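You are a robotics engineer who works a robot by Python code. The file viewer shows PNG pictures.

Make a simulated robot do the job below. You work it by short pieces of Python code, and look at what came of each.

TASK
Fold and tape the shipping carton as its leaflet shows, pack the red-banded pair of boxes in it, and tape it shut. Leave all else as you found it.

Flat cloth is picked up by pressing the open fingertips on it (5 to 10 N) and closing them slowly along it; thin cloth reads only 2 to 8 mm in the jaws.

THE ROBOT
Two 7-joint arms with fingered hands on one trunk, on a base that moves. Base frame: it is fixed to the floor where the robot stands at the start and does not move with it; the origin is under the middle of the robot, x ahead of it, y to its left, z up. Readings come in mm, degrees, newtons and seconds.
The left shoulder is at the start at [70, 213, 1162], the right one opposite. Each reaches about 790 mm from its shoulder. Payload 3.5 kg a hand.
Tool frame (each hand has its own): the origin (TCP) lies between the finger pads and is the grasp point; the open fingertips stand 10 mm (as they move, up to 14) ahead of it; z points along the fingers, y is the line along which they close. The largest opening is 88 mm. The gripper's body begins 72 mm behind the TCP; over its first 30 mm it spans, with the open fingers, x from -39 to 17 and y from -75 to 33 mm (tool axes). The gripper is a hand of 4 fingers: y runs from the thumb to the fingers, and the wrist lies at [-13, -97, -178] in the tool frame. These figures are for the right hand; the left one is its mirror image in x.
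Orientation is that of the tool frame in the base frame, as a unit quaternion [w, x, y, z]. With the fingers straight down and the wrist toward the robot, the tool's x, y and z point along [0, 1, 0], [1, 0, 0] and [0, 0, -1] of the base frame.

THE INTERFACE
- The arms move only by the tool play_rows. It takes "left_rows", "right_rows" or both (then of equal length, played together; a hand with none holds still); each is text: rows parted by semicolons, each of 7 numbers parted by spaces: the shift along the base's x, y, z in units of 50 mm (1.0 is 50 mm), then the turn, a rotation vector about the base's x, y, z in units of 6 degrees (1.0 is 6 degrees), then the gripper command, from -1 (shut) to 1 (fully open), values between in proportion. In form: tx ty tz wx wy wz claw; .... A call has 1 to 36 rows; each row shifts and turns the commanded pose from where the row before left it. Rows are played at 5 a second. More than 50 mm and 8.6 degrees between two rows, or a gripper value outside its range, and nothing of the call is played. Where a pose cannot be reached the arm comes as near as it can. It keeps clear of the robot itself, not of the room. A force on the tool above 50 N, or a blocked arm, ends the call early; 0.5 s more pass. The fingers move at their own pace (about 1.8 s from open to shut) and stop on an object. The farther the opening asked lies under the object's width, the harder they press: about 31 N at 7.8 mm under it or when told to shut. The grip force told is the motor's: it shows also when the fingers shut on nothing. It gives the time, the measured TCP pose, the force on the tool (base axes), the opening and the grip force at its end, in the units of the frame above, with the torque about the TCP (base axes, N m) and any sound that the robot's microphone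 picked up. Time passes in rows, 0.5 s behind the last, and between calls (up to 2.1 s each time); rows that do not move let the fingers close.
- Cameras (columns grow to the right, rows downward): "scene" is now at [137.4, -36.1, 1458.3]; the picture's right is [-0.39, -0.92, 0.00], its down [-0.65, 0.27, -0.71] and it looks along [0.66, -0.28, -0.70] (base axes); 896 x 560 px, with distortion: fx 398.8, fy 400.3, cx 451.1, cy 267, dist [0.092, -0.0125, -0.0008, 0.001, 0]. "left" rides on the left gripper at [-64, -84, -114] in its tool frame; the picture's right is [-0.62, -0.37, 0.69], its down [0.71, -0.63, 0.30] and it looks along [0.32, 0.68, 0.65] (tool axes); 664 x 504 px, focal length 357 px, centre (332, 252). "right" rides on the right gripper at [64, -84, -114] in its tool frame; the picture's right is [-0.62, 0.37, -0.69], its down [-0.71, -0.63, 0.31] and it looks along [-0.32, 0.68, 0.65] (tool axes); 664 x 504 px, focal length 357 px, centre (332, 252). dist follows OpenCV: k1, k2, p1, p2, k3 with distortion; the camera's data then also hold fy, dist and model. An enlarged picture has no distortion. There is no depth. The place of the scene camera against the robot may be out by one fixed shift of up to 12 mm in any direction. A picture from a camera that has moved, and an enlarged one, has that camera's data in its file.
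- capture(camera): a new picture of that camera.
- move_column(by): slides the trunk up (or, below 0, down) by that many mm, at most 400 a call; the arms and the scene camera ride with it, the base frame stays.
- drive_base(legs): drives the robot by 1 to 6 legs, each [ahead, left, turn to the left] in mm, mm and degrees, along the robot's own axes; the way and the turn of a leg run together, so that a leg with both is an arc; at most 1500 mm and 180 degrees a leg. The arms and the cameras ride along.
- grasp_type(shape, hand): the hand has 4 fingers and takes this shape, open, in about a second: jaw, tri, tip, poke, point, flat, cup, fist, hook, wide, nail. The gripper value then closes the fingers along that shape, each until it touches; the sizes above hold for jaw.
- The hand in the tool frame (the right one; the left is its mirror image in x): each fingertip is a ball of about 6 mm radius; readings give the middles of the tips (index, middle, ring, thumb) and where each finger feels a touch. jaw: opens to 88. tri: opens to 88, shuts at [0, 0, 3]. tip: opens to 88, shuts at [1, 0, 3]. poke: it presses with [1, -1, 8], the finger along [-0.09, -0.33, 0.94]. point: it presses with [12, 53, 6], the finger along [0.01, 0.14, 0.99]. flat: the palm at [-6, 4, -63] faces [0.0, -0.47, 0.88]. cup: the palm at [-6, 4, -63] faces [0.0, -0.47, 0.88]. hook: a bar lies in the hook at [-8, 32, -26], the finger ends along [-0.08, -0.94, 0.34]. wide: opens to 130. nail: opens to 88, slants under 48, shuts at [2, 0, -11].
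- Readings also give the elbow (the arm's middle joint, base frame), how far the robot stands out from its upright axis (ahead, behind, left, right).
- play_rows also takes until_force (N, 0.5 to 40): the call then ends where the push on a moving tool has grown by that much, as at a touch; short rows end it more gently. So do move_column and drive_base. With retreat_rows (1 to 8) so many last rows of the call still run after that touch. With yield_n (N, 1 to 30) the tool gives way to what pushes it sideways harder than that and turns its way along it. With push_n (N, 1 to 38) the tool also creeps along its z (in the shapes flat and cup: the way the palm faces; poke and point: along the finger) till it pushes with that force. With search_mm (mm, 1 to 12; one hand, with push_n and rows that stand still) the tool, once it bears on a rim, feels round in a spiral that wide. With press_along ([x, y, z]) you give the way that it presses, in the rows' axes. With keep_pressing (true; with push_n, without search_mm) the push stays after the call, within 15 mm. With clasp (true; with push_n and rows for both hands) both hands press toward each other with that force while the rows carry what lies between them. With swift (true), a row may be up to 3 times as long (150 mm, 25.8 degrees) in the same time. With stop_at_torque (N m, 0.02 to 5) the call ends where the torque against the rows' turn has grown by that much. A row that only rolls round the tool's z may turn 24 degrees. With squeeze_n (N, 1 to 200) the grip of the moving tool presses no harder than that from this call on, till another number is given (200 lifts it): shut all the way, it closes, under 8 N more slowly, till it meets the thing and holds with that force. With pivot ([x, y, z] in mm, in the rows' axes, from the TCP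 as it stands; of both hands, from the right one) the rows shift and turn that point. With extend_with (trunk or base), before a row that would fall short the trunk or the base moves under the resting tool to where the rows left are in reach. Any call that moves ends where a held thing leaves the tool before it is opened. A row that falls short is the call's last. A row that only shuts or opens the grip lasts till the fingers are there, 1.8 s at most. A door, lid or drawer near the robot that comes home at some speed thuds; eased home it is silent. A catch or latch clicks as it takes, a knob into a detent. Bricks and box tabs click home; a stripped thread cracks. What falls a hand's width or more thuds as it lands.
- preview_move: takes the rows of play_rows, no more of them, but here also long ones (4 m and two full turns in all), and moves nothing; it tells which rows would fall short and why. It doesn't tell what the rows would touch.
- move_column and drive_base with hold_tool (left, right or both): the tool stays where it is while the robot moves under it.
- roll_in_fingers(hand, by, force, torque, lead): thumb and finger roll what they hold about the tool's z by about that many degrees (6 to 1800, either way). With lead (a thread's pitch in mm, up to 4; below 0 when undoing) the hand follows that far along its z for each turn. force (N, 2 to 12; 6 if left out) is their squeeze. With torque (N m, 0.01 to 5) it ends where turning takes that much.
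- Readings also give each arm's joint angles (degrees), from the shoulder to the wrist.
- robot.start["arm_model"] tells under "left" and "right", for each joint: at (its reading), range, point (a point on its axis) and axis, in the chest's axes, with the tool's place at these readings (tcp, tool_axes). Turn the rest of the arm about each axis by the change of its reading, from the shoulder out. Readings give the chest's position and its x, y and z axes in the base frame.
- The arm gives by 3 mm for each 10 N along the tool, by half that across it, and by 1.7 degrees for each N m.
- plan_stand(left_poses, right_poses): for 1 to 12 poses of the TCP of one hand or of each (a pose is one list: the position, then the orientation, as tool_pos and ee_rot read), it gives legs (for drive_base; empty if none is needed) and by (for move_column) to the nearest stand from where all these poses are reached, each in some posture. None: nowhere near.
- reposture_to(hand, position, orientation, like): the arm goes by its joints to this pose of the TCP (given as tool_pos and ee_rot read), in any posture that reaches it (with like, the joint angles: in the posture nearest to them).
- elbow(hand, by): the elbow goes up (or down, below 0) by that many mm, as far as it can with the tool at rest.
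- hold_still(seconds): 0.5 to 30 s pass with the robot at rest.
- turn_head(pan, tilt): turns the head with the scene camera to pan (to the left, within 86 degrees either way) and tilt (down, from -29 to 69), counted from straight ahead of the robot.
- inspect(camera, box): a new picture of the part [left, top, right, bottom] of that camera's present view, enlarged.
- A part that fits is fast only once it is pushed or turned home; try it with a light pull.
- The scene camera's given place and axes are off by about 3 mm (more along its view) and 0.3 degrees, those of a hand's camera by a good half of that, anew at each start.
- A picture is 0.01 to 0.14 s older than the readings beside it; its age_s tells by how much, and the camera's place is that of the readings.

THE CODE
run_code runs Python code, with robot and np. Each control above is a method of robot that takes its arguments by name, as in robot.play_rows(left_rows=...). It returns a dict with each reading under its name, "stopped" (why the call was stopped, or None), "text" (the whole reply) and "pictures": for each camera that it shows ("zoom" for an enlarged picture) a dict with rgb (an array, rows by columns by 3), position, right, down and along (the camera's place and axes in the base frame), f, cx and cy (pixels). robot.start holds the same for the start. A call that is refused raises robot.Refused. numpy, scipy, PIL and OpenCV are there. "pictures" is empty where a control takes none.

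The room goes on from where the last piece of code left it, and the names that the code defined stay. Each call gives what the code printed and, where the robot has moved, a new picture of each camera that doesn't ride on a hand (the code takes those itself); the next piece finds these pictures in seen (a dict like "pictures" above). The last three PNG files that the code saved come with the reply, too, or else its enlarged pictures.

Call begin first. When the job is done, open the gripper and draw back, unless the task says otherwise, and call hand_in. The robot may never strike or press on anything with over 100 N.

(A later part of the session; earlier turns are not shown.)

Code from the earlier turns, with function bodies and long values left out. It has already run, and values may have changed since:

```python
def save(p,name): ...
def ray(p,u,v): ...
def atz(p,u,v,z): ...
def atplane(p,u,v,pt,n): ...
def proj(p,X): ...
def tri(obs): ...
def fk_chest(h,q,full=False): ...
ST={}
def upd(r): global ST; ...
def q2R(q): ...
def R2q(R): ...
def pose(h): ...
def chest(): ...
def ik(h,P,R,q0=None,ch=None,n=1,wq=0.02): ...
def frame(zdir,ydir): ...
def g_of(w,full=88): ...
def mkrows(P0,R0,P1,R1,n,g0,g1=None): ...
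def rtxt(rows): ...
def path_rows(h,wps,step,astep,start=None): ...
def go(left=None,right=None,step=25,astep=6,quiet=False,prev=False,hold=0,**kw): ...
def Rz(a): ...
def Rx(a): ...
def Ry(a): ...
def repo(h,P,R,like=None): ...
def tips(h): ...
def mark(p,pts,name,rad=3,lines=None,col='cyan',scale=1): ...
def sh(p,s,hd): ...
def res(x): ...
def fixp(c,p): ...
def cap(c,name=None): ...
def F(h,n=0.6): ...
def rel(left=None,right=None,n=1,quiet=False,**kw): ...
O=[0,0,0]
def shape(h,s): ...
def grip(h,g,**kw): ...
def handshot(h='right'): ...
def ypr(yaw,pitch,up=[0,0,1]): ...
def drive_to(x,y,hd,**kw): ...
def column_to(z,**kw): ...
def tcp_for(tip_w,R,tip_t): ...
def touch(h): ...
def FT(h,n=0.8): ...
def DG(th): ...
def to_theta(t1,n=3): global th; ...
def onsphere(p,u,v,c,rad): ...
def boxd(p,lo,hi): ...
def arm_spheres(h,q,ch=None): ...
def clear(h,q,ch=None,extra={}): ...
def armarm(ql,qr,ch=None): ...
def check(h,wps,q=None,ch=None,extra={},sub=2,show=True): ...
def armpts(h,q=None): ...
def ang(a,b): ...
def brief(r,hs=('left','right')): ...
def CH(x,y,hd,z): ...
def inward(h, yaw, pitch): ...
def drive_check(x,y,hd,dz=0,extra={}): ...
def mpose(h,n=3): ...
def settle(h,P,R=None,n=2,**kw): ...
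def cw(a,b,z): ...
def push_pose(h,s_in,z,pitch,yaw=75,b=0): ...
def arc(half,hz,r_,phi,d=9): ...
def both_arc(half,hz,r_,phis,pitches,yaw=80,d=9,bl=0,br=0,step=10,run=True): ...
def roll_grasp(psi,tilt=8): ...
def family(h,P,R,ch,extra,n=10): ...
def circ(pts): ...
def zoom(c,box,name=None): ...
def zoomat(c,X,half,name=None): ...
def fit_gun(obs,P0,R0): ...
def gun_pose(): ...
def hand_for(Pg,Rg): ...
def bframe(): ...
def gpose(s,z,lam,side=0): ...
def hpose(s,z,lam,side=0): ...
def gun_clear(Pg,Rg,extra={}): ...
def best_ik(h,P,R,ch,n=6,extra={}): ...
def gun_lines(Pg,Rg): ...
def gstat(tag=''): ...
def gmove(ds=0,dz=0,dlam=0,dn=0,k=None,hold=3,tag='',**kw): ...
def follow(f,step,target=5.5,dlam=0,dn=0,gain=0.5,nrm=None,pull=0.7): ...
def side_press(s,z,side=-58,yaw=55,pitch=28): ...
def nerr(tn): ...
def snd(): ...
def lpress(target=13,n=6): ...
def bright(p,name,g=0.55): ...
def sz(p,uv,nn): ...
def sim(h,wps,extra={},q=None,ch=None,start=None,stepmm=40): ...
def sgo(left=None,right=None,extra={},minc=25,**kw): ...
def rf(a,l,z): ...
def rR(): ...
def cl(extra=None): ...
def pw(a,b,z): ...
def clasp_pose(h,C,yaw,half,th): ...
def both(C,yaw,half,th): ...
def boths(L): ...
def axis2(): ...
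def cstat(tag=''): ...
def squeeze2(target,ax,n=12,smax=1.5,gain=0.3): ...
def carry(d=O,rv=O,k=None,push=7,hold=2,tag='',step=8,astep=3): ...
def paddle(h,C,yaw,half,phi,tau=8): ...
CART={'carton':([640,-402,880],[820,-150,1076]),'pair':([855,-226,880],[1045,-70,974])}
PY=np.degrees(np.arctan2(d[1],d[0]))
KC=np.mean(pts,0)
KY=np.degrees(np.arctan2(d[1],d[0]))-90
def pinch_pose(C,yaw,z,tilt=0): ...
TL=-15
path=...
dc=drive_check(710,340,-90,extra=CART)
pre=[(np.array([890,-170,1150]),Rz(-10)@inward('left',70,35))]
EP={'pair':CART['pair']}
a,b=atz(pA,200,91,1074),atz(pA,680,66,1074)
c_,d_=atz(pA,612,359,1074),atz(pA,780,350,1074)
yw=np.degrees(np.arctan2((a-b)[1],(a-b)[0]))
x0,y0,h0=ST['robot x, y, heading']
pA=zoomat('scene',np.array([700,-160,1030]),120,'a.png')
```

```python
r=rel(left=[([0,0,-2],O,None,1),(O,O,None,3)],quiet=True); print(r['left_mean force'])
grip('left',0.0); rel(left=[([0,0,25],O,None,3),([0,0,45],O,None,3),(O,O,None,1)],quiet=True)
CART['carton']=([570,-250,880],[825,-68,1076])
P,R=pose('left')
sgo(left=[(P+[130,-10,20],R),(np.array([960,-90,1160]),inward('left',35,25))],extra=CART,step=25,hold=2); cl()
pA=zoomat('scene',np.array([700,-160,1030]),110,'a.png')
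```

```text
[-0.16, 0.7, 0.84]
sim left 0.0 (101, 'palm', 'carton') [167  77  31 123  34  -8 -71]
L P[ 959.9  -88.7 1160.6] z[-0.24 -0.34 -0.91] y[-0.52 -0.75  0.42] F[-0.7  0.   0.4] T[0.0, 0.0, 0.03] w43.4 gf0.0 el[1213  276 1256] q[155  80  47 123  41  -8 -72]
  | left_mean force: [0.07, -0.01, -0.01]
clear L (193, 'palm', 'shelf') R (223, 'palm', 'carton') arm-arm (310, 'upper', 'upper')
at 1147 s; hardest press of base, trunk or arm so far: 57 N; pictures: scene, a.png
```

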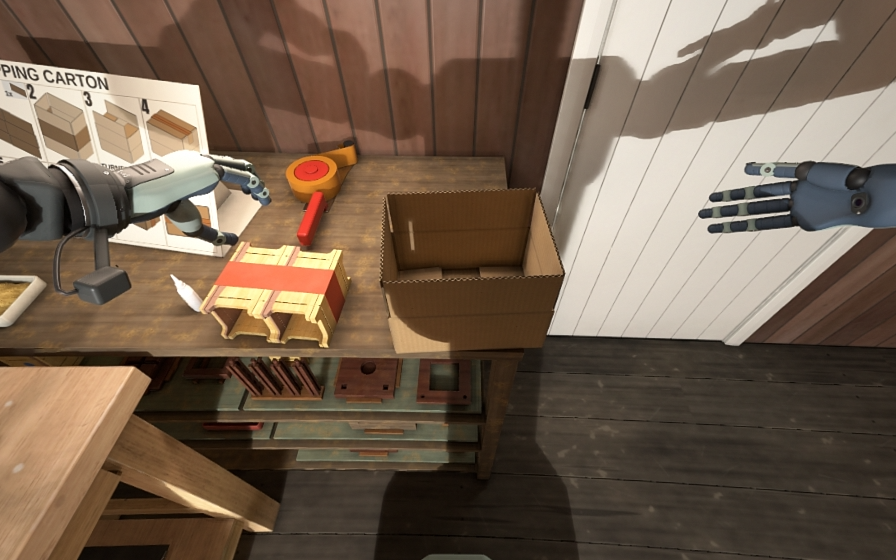

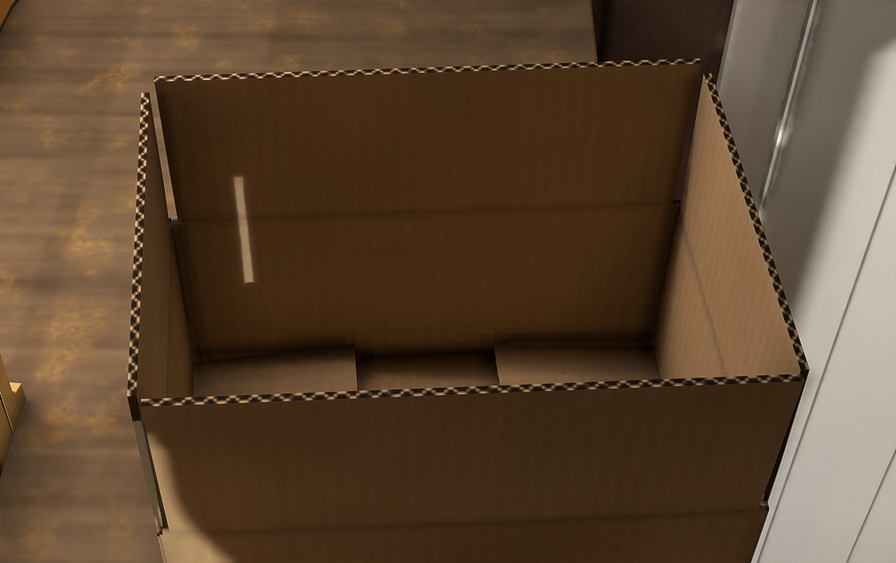

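```python
pts=[atz(pA,*uv,1074) for uv in [(140,402),(800,378),(699,61),(156,78)]]; print(np.round(pts,1))
ps=[atz(pA,*uv,1073) for uv in [(131,395),(806,372),(709,74),(146,94)]]; print(np.round(ps,1))
CC=(np.mean(pts,0)+np.mean(ps,0))/2*[1,1,0]; d=(pts[0]-pts[1])+(pts[3]-pts[2]); CY=np.degrees(np.arctan2(d[1],d[0])); print(CC,CY)
shape('left','flat'); upd(robot.hold_still(seconds=1.5)); print(ST['left_fingertips'])
# paddles inside, pushing the short flaps outward with their backs
def pads(C,yaw,half,phi,tau): return dict(left=paddle('left',C,yaw,half,phi,tau),right=paddle('right',C,yaw,half,phi,tau))
def padsL(L): return dict(left=[paddle('left',*a) for a in L],right=[paddle('right',*a) for a in L])
L=[(cw(0,0,1130),CY,130,25,10),(cw(0,0,1110),CY,92,20,0),(cw(0,0,1045),CY,92,20,0),(cw(0,0,1030),CY,130,20,0),(cw(0,0,1005),CY,160,20,0)]
for h in ('left','right'): print(sim(h,padsL(L)[h],EP))
```

```text
[[ 813.1  -63.5 1074. ]
 [ 579.2  -74.8 1074. ]
 [ 591.9 -250.7 1074. ]
 [ 825.8 -238.9 1074. ]]
[[ 816.8  -67.4 1073. ]
 [ 576.3  -78.4 1073. ]
 [ 588.5 -243.2 1073. ]
 [ 829.2 -229.6 1073. ]]
[ 702.6 -155.8    0. ] 2.8253360845110653
[[-10.6, 77.7, -17.4], [9.1, 89.0, -16.1], [28.6, 82.0, -20.2], [-34.5, 47.2, -38.6]]
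(0.0, (76, 'cam', 'light'), [array([134,  45,  67, 105,  45, -24,  71]), array([133,  29,  67,  98,  51, -25,  78]), array([126,  31,  64, 103,  46, -16,  78]), array([126,  37,  62, 106,  46, -15,  74]), array([124,  42,  59, 107,  44, -13,  69])])
(0.0, (70, 'cam', 'shelf'), [array([138,  46,  57, 100,  39, -34,  62]), array([137,  32,  57,  97,  44, -32,  71]), array([130,  34,  55, 101,  39, -22,  71]), array([130,  39,  52, 102,  39, -23,  65]), array([128,  42,  49, 102,  37, -22,  60])])
at 1149 s; hardest press of base, trunk or arm so far: 57 N; pictures: scene
```

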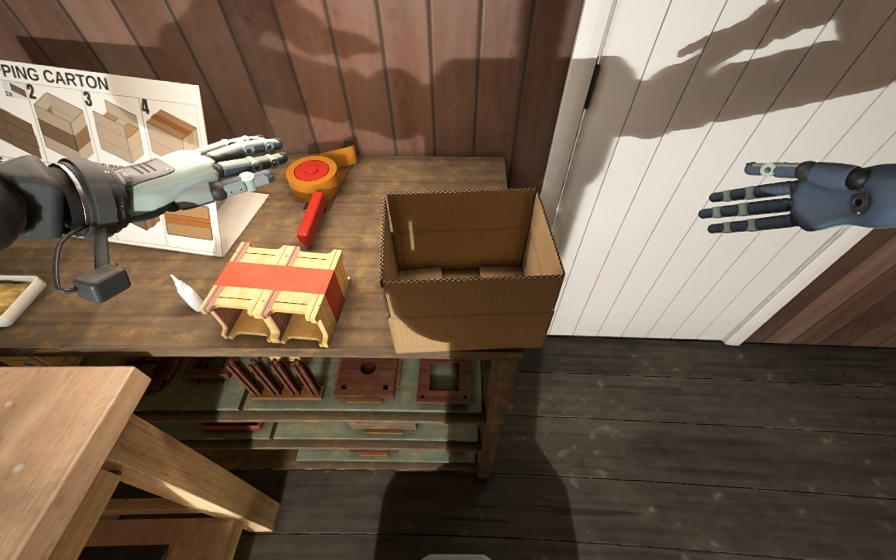

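```python
column_to(1260)
sgo(**padsL([(cw(0,0,1150),CY,140,25,12),(cw(0,-3,1105),CY,88,16,8)]),extra=EP,step=20,astep=4,hold=2); cl(EP)
print(tips('left'),tips('right'))
for z in (1070,1040,1015,1000,985,970,958,947):
    go(**pads(cw(0,-3,z),CY,88,16,8),step=8,hold=2,quiet=True); fl,fr=cstat(str(z))
    if max(np.linalg.norm(fl),np.linalg.norm(fr))>7: break
cl(EP); zoomat('scene',cw(0,0,1040),150,'a.png'); cap('left','b.png'); cap('right','c.png')
```

```text
chest [713.0, 389.8, 1260.6] None
sim left 0.0 (67, 'cam', 'shelf') [121  36  68 100  44 -22  74]
sim right 0.0 (72, 'cam', 'shelf') [127  36  56  96  35 -31  68]
L P[ 752.5 -142.3 1178.9] z[-0.93 -0.14 -0.33] y[ 0.36 -0.24 -0.9 ] F[ 0.6 -0.7 -0.6] T[0.01, 0.01, 0.03] w0.0 gf0.0 el[1082  106 1393] q[124  36  65 102  42 -22  75]
R P[ 654.3 -149.9 1176.4] z[ 0.94 -0.05 -0.33] y[-0.33 -0.28 -0.9 ] F[0.4 0.4 0.1] T[-0.04, -0.03, 0.03] w0.0 gf0.0 el[ 345  118 1406] q[129  36  54  98  33 -31  69]
  | left_mean force: [-0.07, 0.02, -0.19]
  | right_mean force: [-0.07, -0.51, -0.51]
clear L (70, 'cam', 'light') R (70, 'cam', 'shelf') arm-arm (192, 'palm', 'palm')
[[ 797.  -168.8 1117.5]
 [ 798.9 -152.8 1101.5]
 [ 799.3 -131.9 1103.8]
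 [ 807.  -181.4 1158.7]] [[ 606.8 -180.2 1112.8]
 [ 613.1 -164.  1100.8]
 [ 607.4 -145.6 1101.9]
 [ 603.9 -194.1 1156.3]]
1070 mid [ 701.7 -149.8 1142. ] gap 96.7 L [ 0.2 -0.1  0. ] R [ 0.1 -0.1  0.1] T [] []  
1040 mid [ 701.9 -146.  1112.4] gap 94.3 L [ 0.3 -0.3 -0.2] R [ 0.4  0.1 -0.1] T [] []  
1015 mid [ 703.2 -149.3 1087.8] gap 94.9 L [-1.1  0.1  0.7] R [ 0.6  0.1 -0.1] T [None, 1, None, None] [None, None, 1, None]  
1000 mid [ 701.6 -147.  1071.9] gap 95.5 L [-1.3 -0.4  0.1] R [ 1.4 -0.3  1.2] T [] []  
985 mid [ 703.  -146.9 1057. ] gap 95.9 L [-1.8  0.   0.6] R [ 1.9 -0.   0.3] T [] []  
970 mid [ 702.7 -147.7 1042. ] gap 96.0 L [-2.7 -0.3  1.2] R [2.7 0.3 1.3] T [] []  
958 mid [ 700.7 -146.8 1031.4] gap 94.3 L [-3.5 -0.7  2.2] R [3.9 0.7 2.7] T [] []  
947 mid [ 701.9 -147.4 1019.9] gap 94.4 L [-6.1 -0.   3.9] R [6.  0.9 3.6] T [] []  
clear L (80, 'palm', 'pair') R (137, 'palm', 'bench') arm-arm (188, 'palm', 'palm')
at 1168 s; hardest press of base, trunk or arm so far: 57 N; pictures: scene, a.png, b.png, c.png
```

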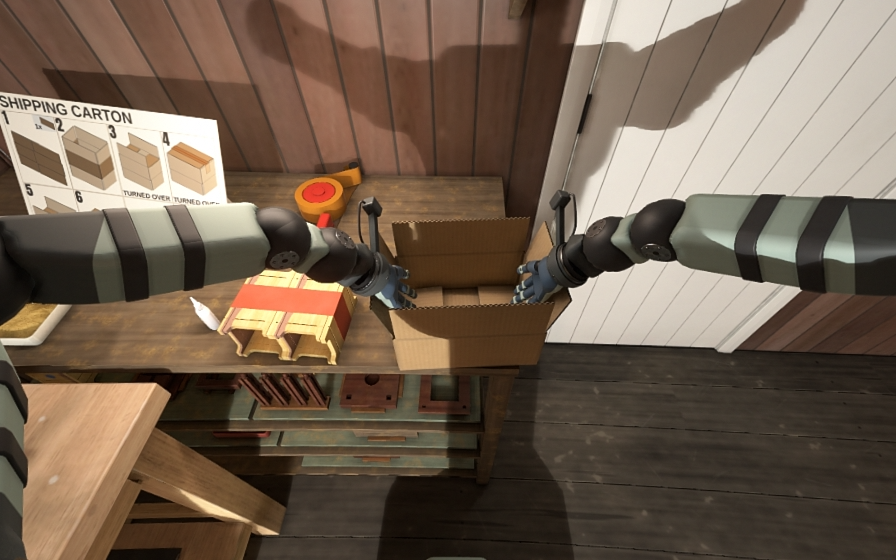

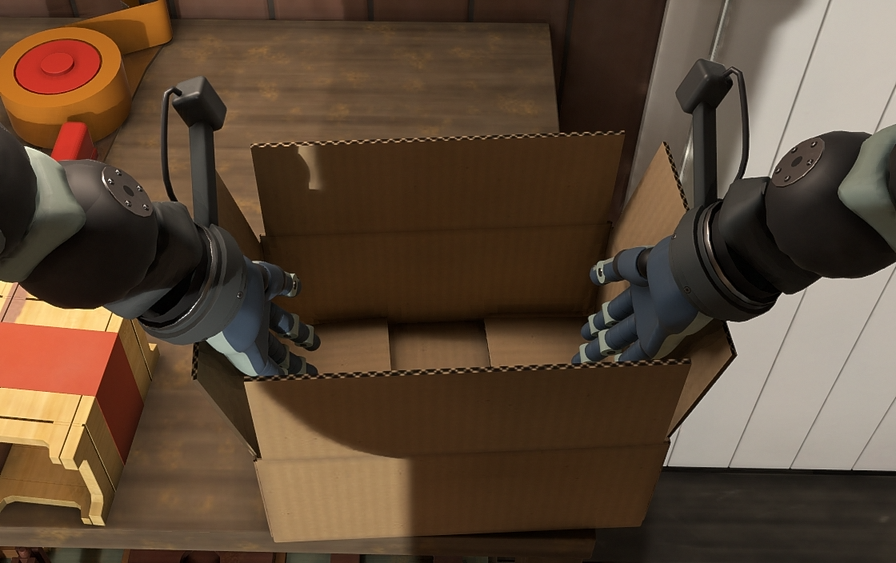

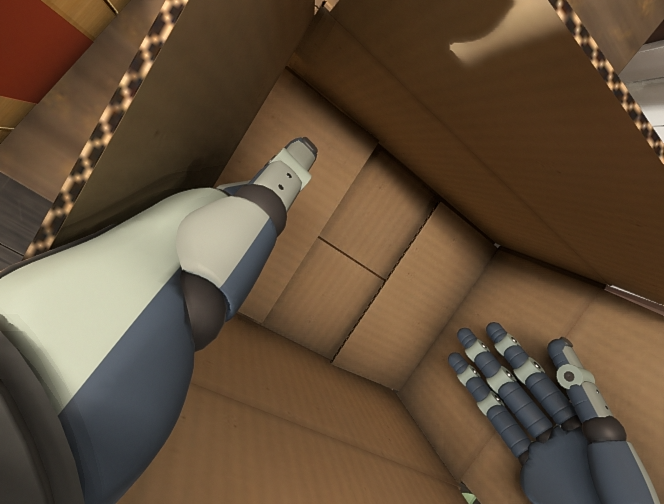

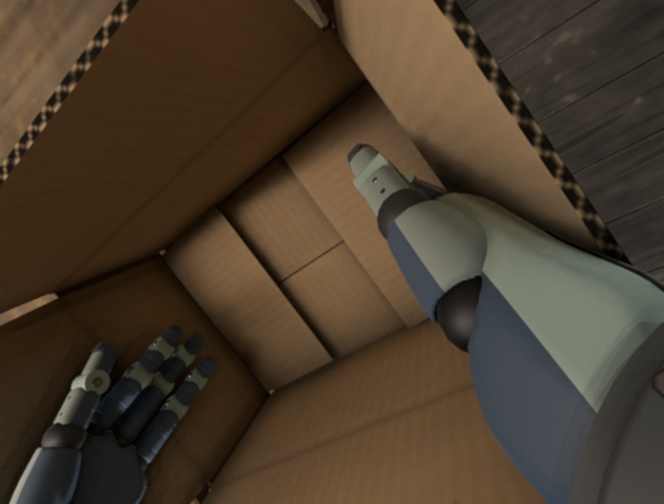

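```python
go(**pads(cw(0,-3,950),CY,58,16,8),step=6,hold=2,quiet=True); cstat()
go(**pads(cw(0,-3,1020),CY,62,16,8),step=15,quiet=True)
sgo(**pads(cw(0,5,1125),CY,80,20,8),extra=EP,step=15,hold=2,quiet=True); cstat(); cl(EP)
pA=zoomat('scene',cw(0,0,1030),130,'a.png')
```

```text
mid [ 702.9 -147.4 1021.4] gap 41.2 L [0.1 0.1 0.1] R [ 0.1  0.3 -0.2] T [] []  
sim left 0.0 (70, 'cam', 'shelf') [126  37  66 105  41 -18  77]
sim right 0.0 (63, 'cam', 'shelf') [132  38  55 103  33 -27  71]
 mid [ 701.6 -134.  1196.4] gap 81.7 L [ 0.1 -0.3  0.1] R [ 0.1 -0.4  0. ] T [] []  
clear L (72, 'cam', 'shelf') R (63, 'cam', 'shelf') arm-arm (175, 'palm', 'palm')
at 1174 s; hardest press of base, trunk or arm so far: 57 N; pictures: scene, a.png
```

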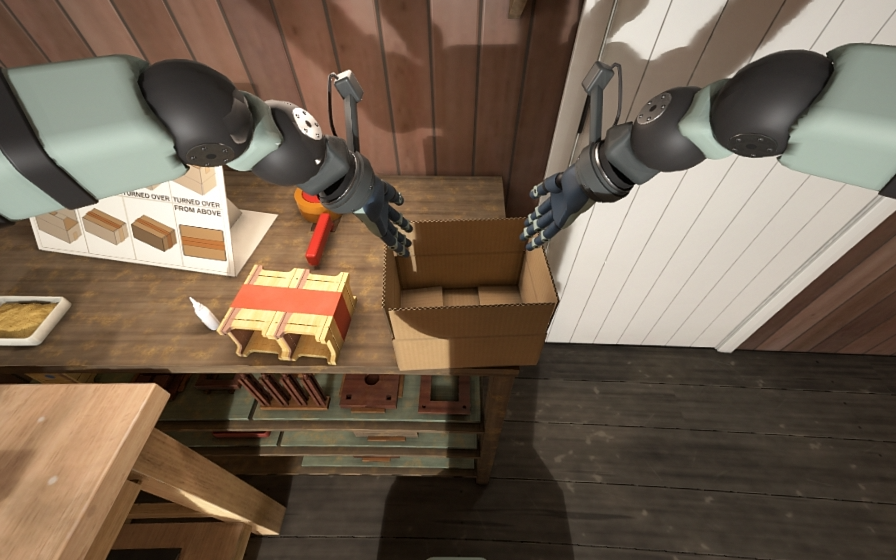

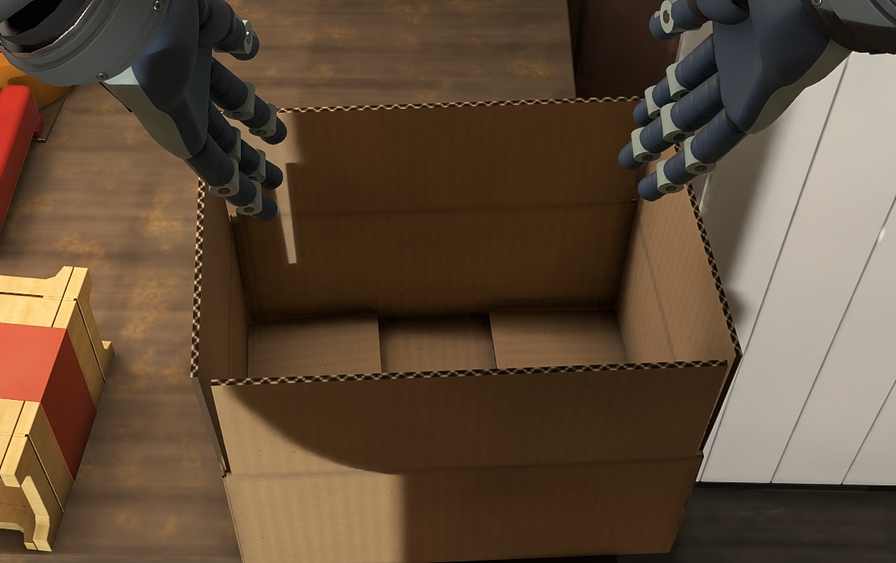

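```python
pts=[atz(pA,*uv,1074) for uv in [(212,382),(727,362)]]; print(np.round(pts,1),[np.round(atz(pA,*uv,1073)) for uv in [(193,376),(739,352)]])
CART['carton']=([570,-255,880],[833,-60,1076])
dc=drive_check(860,385,-90,extra=CART); print(dc); assert dc[0]>20
drive_to(860,385,-90); upd(robot.turn_head(pan=0,tilt=52)); cl()
EC={'carton':CART['carton']}
L=[(pw(0,8,1125),PY,100,18,8),(pw(0,0,1000),PY,97,16,7)]
for h in ('left','right'): print(sim(h,padsL(L+[(pw(0,0,943),PY,95,16,7)])[h],EC))
sgo(**padsL(L[:1]),extra=EC,step=20,astep=4,hold=2); cl(EC)
pA=zoomat('scene',pw(0,0,940),75,'a.png')
```

```text
[[ 812.7  -63.3 1074. ]
 [ 578.6  -74.8 1074. ]] [array([ 822.,  -67., 1073.]), array([ 572.,  -81., 1073.])]
(38, 'tip', 'carton', 'left')
base [861.6, 383.6, -89.7] None chest [860.7, 382.5, 1259.1]
clear L (68, 'cam', 'shelf') R (58, 'cam', 'light') arm-arm (176, 'palm', 'palm')
(0.0, (34, 'palm', 'glue'), [array([133,  53,  52,  91,  50, -44,  41]), array([117,  52,  50,  91,  38, -34,  39]), array([109,  52,  50,  89,  32, -30,  37])])
(0.0, (4, 'palm', 'carton'), [array([128,  17,  66, 100,  37, -14,  97]), array([114,  13,  59,  97,  30,  -3,  91]), array([106,  11,  56,  95,  25,   1,  88])])
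sim left 0.0 (53, 'cam', 'light') [133  53  52  91  50 -44  41]
sim right 0.0 (61, 'cam', 'shelf') [128  17  66 100  37 -14  97]
L P[1070.7 -139.6 1197.5] z[-0.95 -0.01 -0.32] y[ 0.31 -0.33 -0.89] F[0.  0.2 0.5] T[0.03, -0.04, -0.01] w0.0 gf0.1 el[1298  167 1382] q[135  54  52  92  50 -43  41]
R P[ 953.  -126.2 1196.9] z[ 0.92 -0.2  -0.33] y[-0.37 -0.26 -0.89] F[0.3 0.4 0.5] T[0.01, 0.0, -0.01] w0.0 gf0.1 el[ 593   79 1432] q[129  16  66 101  36 -14  97]
  | left_mean force: [0.08, -0.21, 0.12]
  | right_mean force: [0.12, 0.1, -0.19]
clear L (54, 'cam', 'light') R (75, 'cam', 'shelf') arm-arm (213, 'palm', 'palm')
at 1181 s; hardest press of base, trunk or arm so far: 57 N; pictures: scene, a.png
```

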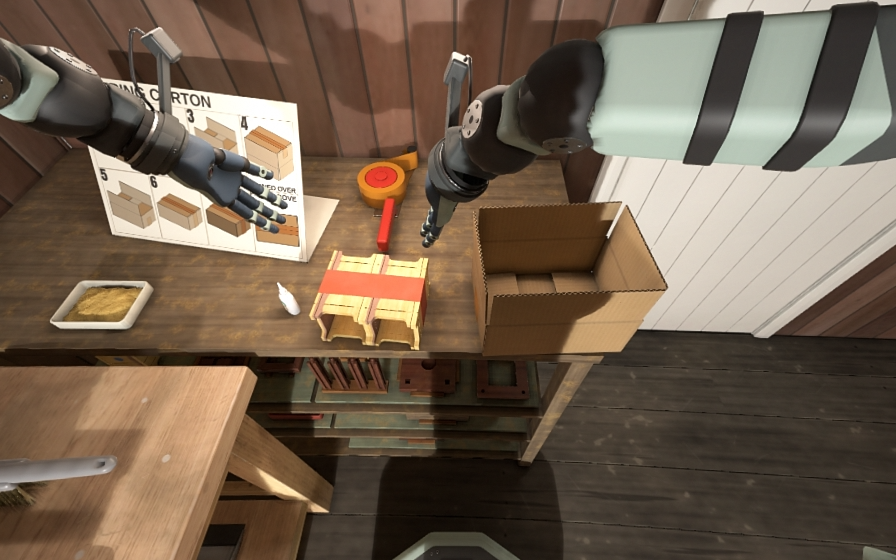

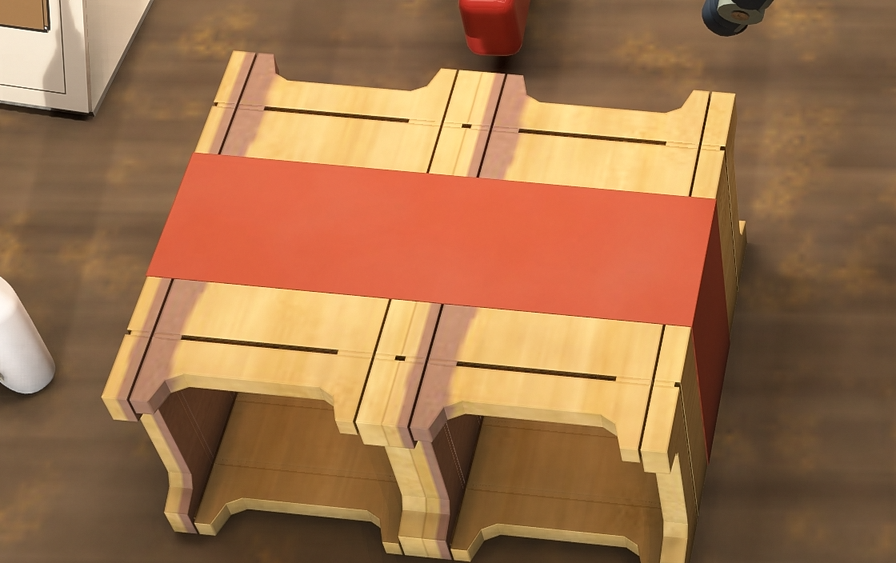

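```python
pts=[atz(pA,*uv,968) for uv in [(102,399),(668,452),(735,94),(234,51)]]
print(np.round(pts,1)); PC=np.mean(pts,0)*[1,1,0]; d=(pts[0]-pts[1])+(pts[3]-pts[2]); PY=np.degrees(np.arctan2(d[1],d[0])); print(PC,PY)
sgo(**padsL([(pw(0,0,1060),PY,97,16,7),(pw(0,0,1000),PY,96,16,7)]),extra=EC,minc=5,step=15,hold=2,quiet=True); cstat()
print(tips('left'),tips('right'))
zoomat('scene',pw(0,0,980),110,'a.png'); cap('left','b.png'); cap('right','c.png')
```

```text
[[1104.7  -94.4  968. ]
 [ 929.8  -76.4  968. ]
 [ 914.8 -215.4  968. ]
 [1089.3 -234.1  968. ]]
[1009.6 -155.1    0. ] -5.994147844539067
sim left 0.0 (70, 'cam', 'leaflet') [117  52  50  91  37 -34  40]
sim right 0.0 (18, 'palm', 'carton') [114  13  58  97  29  -3  91]
 mid [1011.2 -143.8 1070.7] gap 111.4 L [ 0.1 -0.  -0.3] R [-0.4 -0.   0.1] T [] []  
[[1107.6 -182.3 1009.1]
 [1112.1 -166.8  993.1]
 [1115.6 -146.1  995.5]
 [1115.  -196.3 1050.3]] [[ 903.3 -159.7 1008.3]
 [ 912.2 -144.6  996.1]
 [ 909.4 -125.6  997.6]
 [ 898.7 -173.2 1051.8]]
at 1183 s; hardest press of base, trunk or arm so far: 57 N; pictures: scene, a.png, b.png, c.png
```

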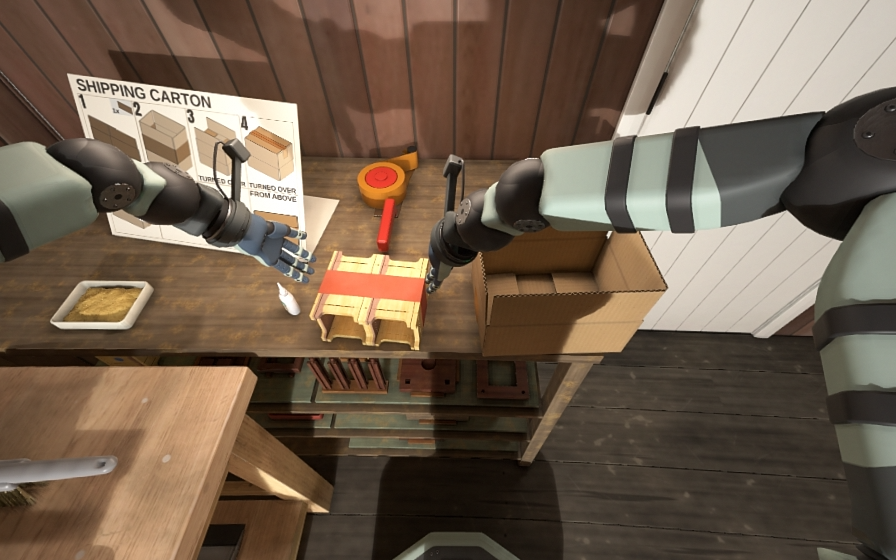

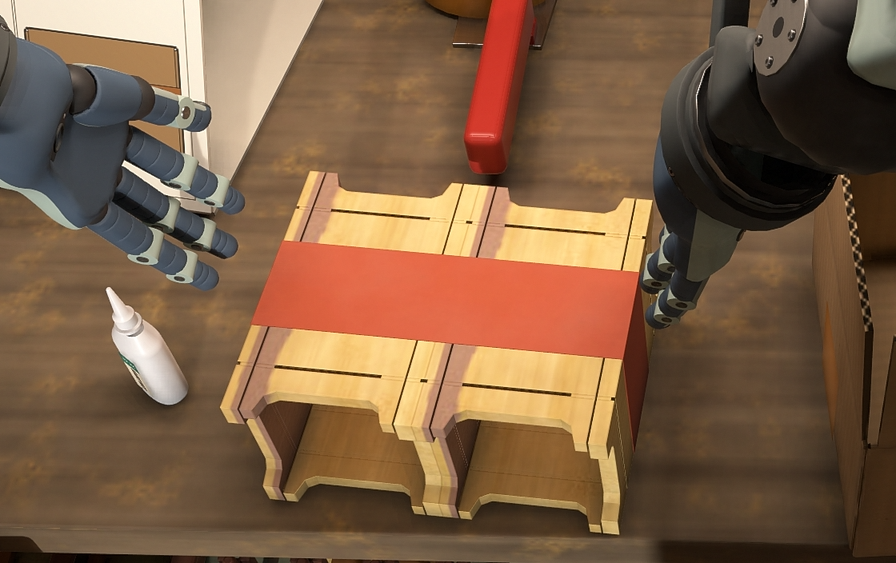

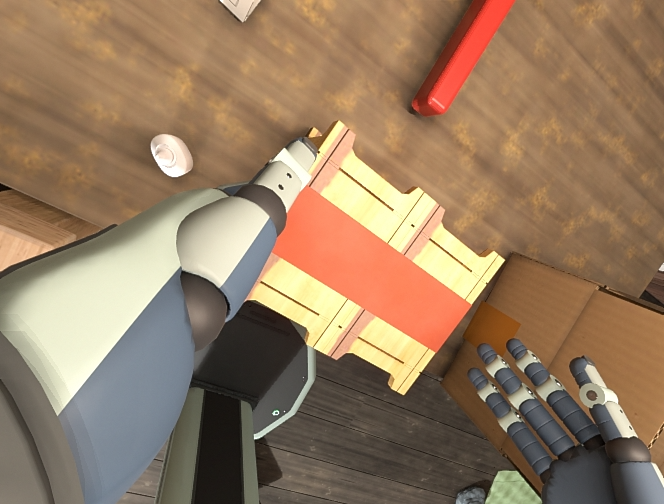

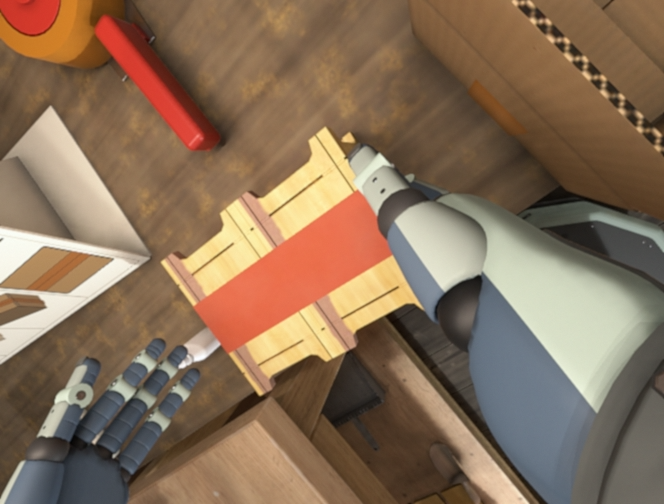

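```python
for z in (975,960,943):
    go(**pads(pw(0,0,z),PY,96,16,7),step=8,hold=2,quiet=True); fl,fr=cstat(str(z))
    if max(np.linalg.norm(fl),np.linalg.norm(fr))>2.5: break
else:
    ax=Rz(PY)@[1,0,0]; squeeze2(9,ax,n=16,smax=2,gain=0.4)
print(ST.get('left_touch'),ST.get('right_touch')); print(ST['left_fingertips'],ST['right_fingertips']); print(tips('left'),tips('right'))
zoomat('scene',pw(0,0,980),110,'a.png'); cap('left','b.png'); cap('right','c.png')
```

```text
975 mid [1010.6 -144.2 1045.8] gap 105.9 L [ 0.3  0.1 -0.1] R [ 0.1 -0.2 -0. ] T [] []  
960 mid [1010.6 -144.2 1032. ] gap 112.7 L [-0.2 -0.2 -0.2] R [-0.   0.3 -0.1] T [] []  
943 mid [1011.6 -144.8 1015.4] gap 107.7 L [-0.2  0.2 -0.1] R [-0.1 -0.1 -0.1] T [] []  
 mid [1011.  -144.9 1015. ] gap 102.5 L [ 0.1 -0.2  0.3] R [-0.3 -0.   0.2] T [] []  
 mid [1011.7 -145.  1015.9] gap 99.9 L [ 0.5 -0.1 -0.1] R [-0.2 -0.2  0. ] T [] [None, 1, None, None]  
 mid [1011.2 -144.  1015.6] gap 99.1 L [ 0.4 -0.1 -0.1] R [-0.5 -0.2  0.1] T [1, None, None, None] []  
 mid [1012.  -144.3 1014.6] gap 91.7 L [ 1.9 -0.1  0.6] R [-0.7  0.1  0.1] T [None, 1, None, None] []  
 mid [1011.  -144.  1015.6] gap 89.6 L [ 2.1  0.  -0.5] R [-1.2  0.2 -0. ] T [None, 1, None, None] [None, 1, 1, None]  
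 mid [1011.  -143.9 1015.6] gap 88.4 L [ 2.5 -0.4 -0.2] R [-3.4  0.6  0.2] T [1, 1, 1, None] [None, 1, 1, None]  
 mid [1011.6 -144.4 1014. ] gap 85.9 L [ 4.5 -0.7 -0.1] R [-4.9  0.8 -0.5] T [1, 1, 1, None] [1, 1, 1, None]  
 mid [1011.  -145.8 1013.8] gap 88.6 L [ 7.1 -0.8  0.6] R [-8.4  1.4  0.6] T [1, 1, 1, None] [1, 1, 1, None]  
 mid [1011.6 -145.  1013.6] gap 86.6 L [ 8.8 -0.8  0.4] R [-8.4  0.9  0.4] T [1, 1, 1, None] [1, 1, None, None]  
[[-9.7, 79.8, -16.7], [9.0, 88.0, -14.9], [28.7, 81.0, -16.2], None] [[9.7, 78.2, -17.5], [-8.9, 88.3, -13.1], None, None]
[[-10.0, 81.2, -21.3], [9.4, 90.3, -17.4], [27.7, 81.7, -20.6], [-34.5, 47.2, -38.6]] [[10.2, 80.4, -19.9], [-9.4, 89.8, -17.0], [-27.6, 84.5, -23.1], [34.5, 47.0, -38.7]]
[[1101.5 -183.4  952.3]
 [1102.9 -167.5  937.4]
 [1104.8 -147.5  941.2]
 [1103.4 -196.8  995.6]] [[ 916.8 -162.9  951.8]
 [ 917.6 -146.9  936.9]
 [ 916.1 -127.1  938.7]
 [ 910.8 -175.   995.1]]
at 1199 s; hardest press of base, trunk or arm so far: 57 N; pictures: scene, a.png, b.png, c.png
```

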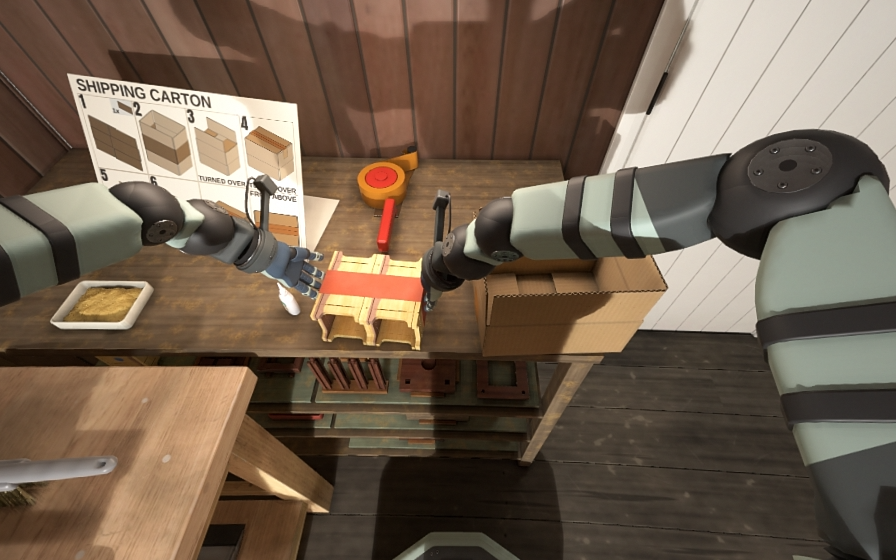

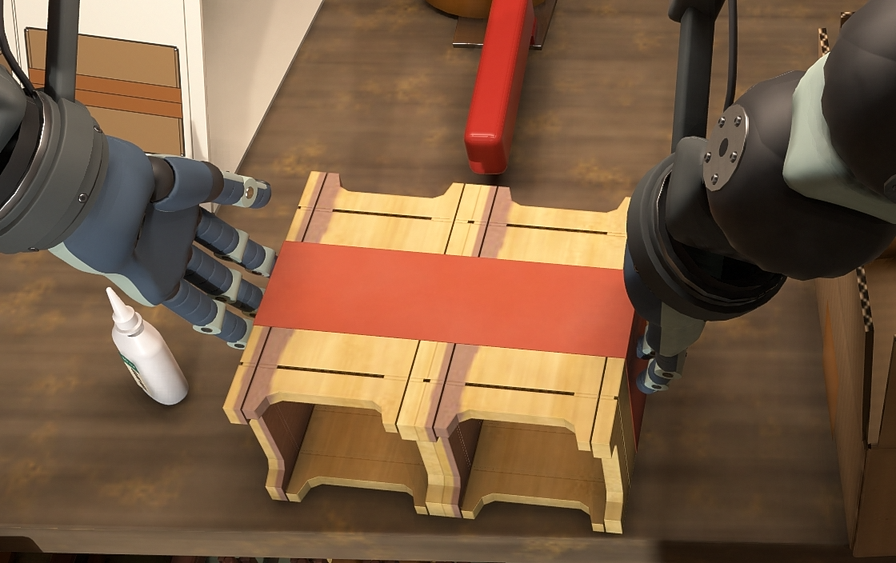

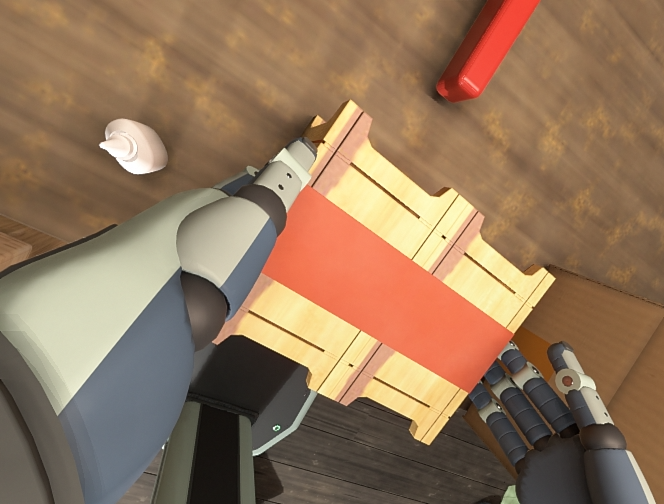

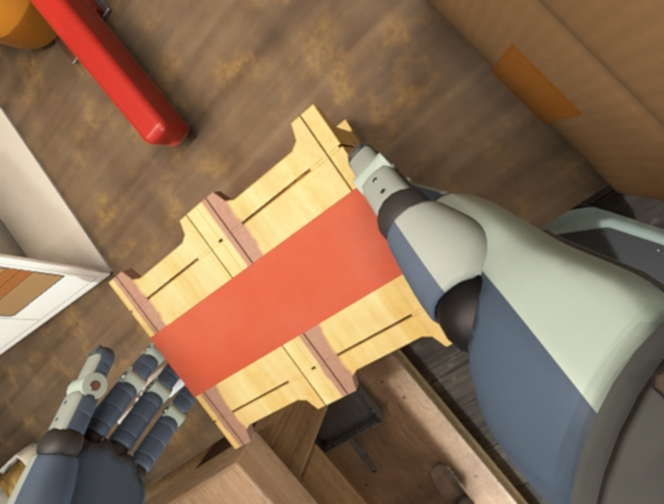

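```python
def tmid(): return (tips('left')[:3].mean(0)+tips('right')[:3].mean(0))/2
print(tmid())
carry([0,0,12],push=11,step=3,hold=4); print(tmid()); carry(O,push=11,k=1,hold=8)
print(ST['left_fingertips'],ST['right_fingertips'])
cap('left','b.png'); cap('right','c.png')
```

```text
[1010.  -155.9  943.1]
 mid [1010.8 -145.2 1024.5] gap 83.0 L [ 9.9 -1.  -1.6] R [-9.7  1.1 -2.2] T [1, 1, 1, None] [1, 1, 1, None]  
[1007.2 -156.3  954.1]
 mid [1011.  -145.9 1023.9] gap 85.8 L [11.7 -1.3 -1.9] R [-11.7   1.3  -2. ] T [1, 1, 1, None] [1, 1, 1, None]  
[[-9.8, 81.2, -19.3], [8.6, 88.9, -15.8], [28.0, 80.8, -20.2], [-34.5, 47.2, -38.6]] [[10.4, 79.8, -19.3], [-9.2, 87.9, -16.7], [-26.4, 81.8, -18.9], [34.5, 47.0, -38.7]]
at 1204 s; hardest press of base, trunk or arm so far: 57 N; pictures: scene, b.png, c.png
```

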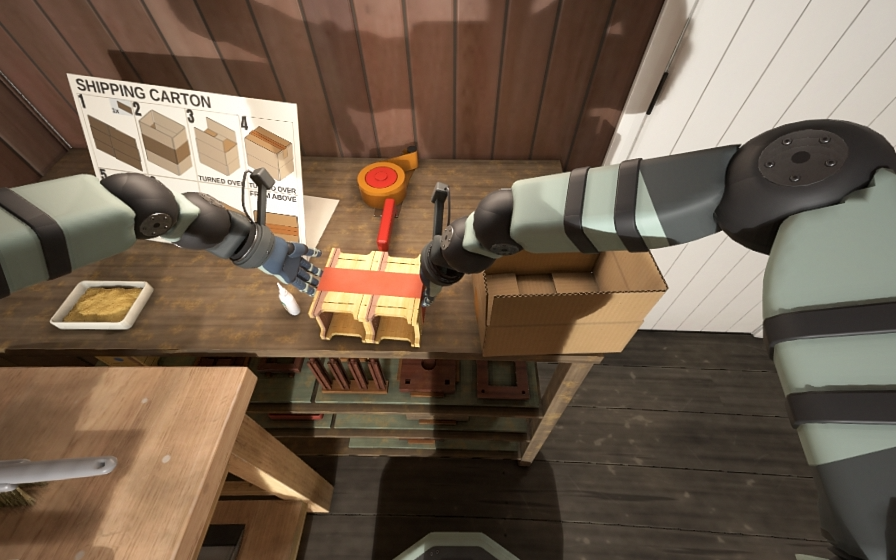

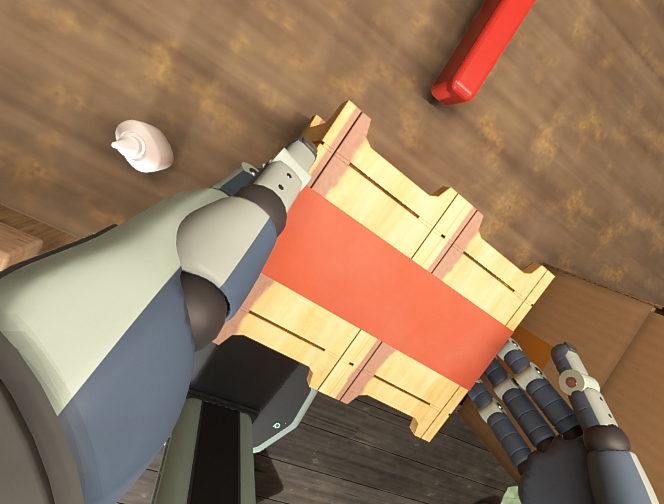

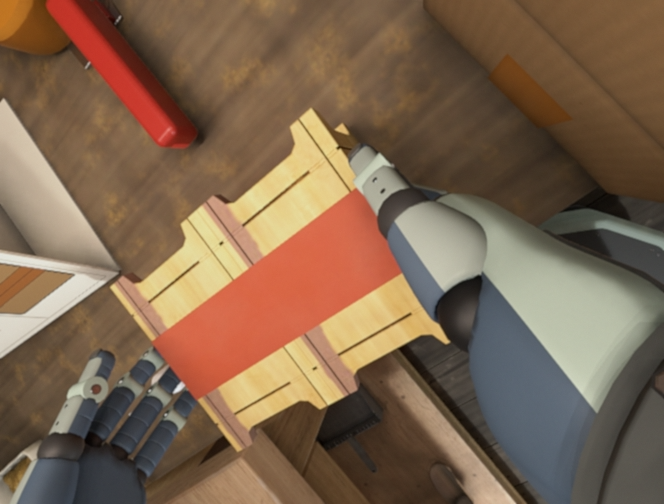

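```python
L=[(pw(0,0,1050),-2,86,16,7),((1005,-148,1152),CY,86,16,7),((702,-152,1152),CY,86,16,7),(cw(0,0,1135),CY,86,16,7),(cw(0,0,950),CY,86,16,7)]
for h in ('left','right'): print(sim(h,padsL(L)[h],{}))
carry([0,2,70],[0,0,3],push=11,step=8); print(tmid()); cl({})
carry([-2,6,70],[0,0,3],push=11,step=8); print(tmid()); cl({})
carry([0,0,1152-tmid()[2]],[0,0,CY-PY-6],push=11,step=8); print(tmid()); cl({})
pA=cap('scene'); cap('left','b.png'); cap('right','c.png')
```

```text
(0.0, (40, 'cam', 'shelf'), [array([124,  54,  53,  96,  43, -32,  47]), array([137,  53,  58,  98,  54, -37,  56]), array([125,  11,  73,  87,  44, -22,  90]), array([123,  11,  72,  88,  43, -21,  89]), array([103,   9,  62,  89,  31,  -1,  82])])
(0.0, (32, 'cam', 'shelf'), [array([119,  12,  60,  94,  30, -13,  90]), array([129,  14,  64,  89,  34, -29,  88]), array([143,  48,  41,  92,  42, -48,  51]), array([141,  49,  41,  92,  41, -46,  51]), array([116,  51,  38,  94,  23, -29,  45])])
 mid [1011.2 -144.2 1094.9] gap 85.9 L [12.  -0.8 -1.5] R [-12.1   1.   -2.4] T [1, 1, 1, None] [1, 1, 1, None]  
[1009.8 -154.4 1025. ]
clear L (96, 'cam', 'leaflet') R (144, 'fore', 'shelf') arm-arm (176, 'palm', 'palm')
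 mid [1009.2 -138.  1165.1] gap 84.8 L [11.4 -0.5 -1.8] R [-11.6   0.4  -1.8] T [1, 1, 1, None] [1, 1, 1, None]  
[1007.9 -148.2 1095.2]
clear L (81, 'cam', 'light') R (81, 'cam', 'light') arm-arm (176, 'palm', 'palm')
 mid [1009.9 -137.8 1222. ] gap 82.9 L [ 9.9  0.5 -1.8] R [-10.6  -0.3  -1.6] T [1, 1, 1, None] [1, 1, 1, None]  
[1008.3 -149.1 1151.9]
clear L (43, 'cam', 'shelf') R (35, 'cam', 'shelf') arm-arm (175, 'palm', 'palm')
at 1212 s; hardest press of base, trunk or arm so far: 57 N; pictures: scene, b.png, c.png
```

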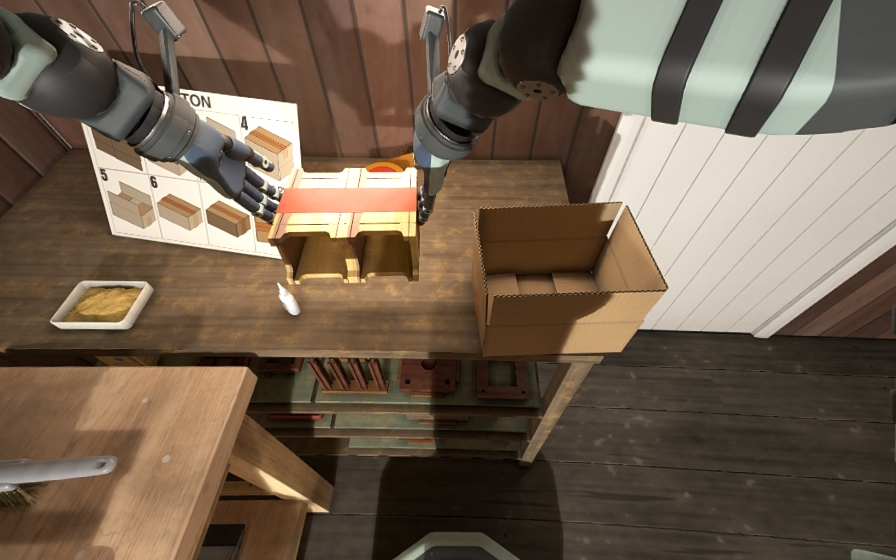

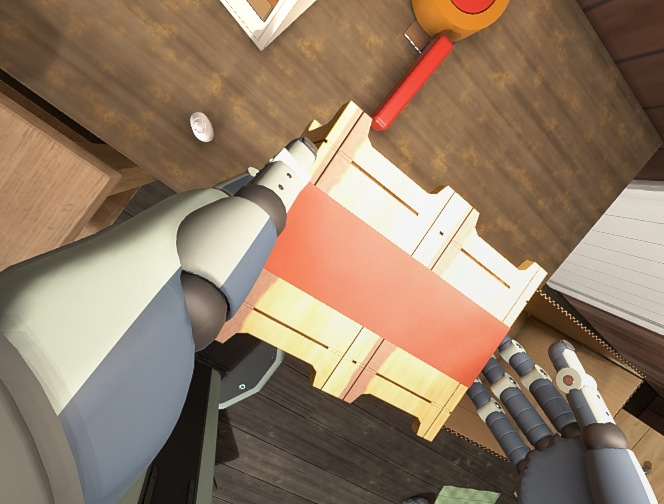

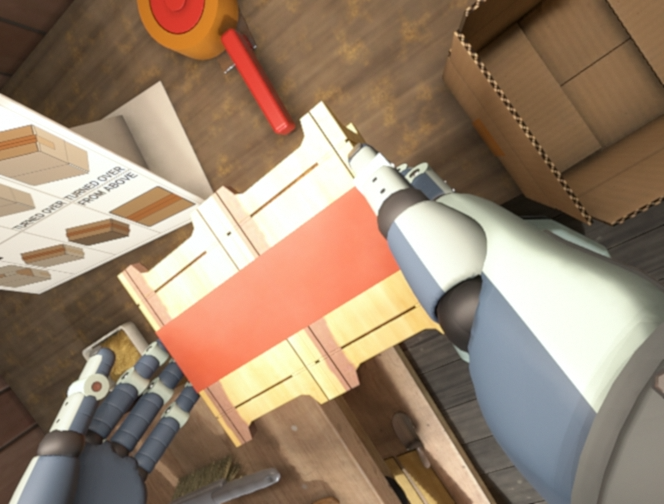

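```python
pA=zoom('scene',[260,160,440,295],'a.png')
print([np.round(atplane(cap('scene'),u,v,[1008,-80,0],[-0.049,1,0])) for u,v in [(290,281),(417,279)]])
carry([-100,0,0],push=11,step=10); print(tmid()); cl({})
pA=zoomat('scene',np.array([860,-110,1100]),110,'b.png')
```

```text
[array([1093.,  -76., 1092.]), array([ 921.,  -84., 1085.])]
 mid [ 909.4 -138.  1222. ] gap 88.0 L [ 6.1  0.3 -1.9] R [-6.1 -0.1 -1.9] T [None, 1, 1, None] [1, 1, 1, None]  
[ 909.3 -149.  1151.6]
clear L (44, 'cam', 'shelf') R (36, 'cam', 'shelf') arm-arm (179, 'palm', 'palm')
at 1215 s; hardest press of base, trunk or arm so far: 57 N; pictures: scene, a.png, b.png
```

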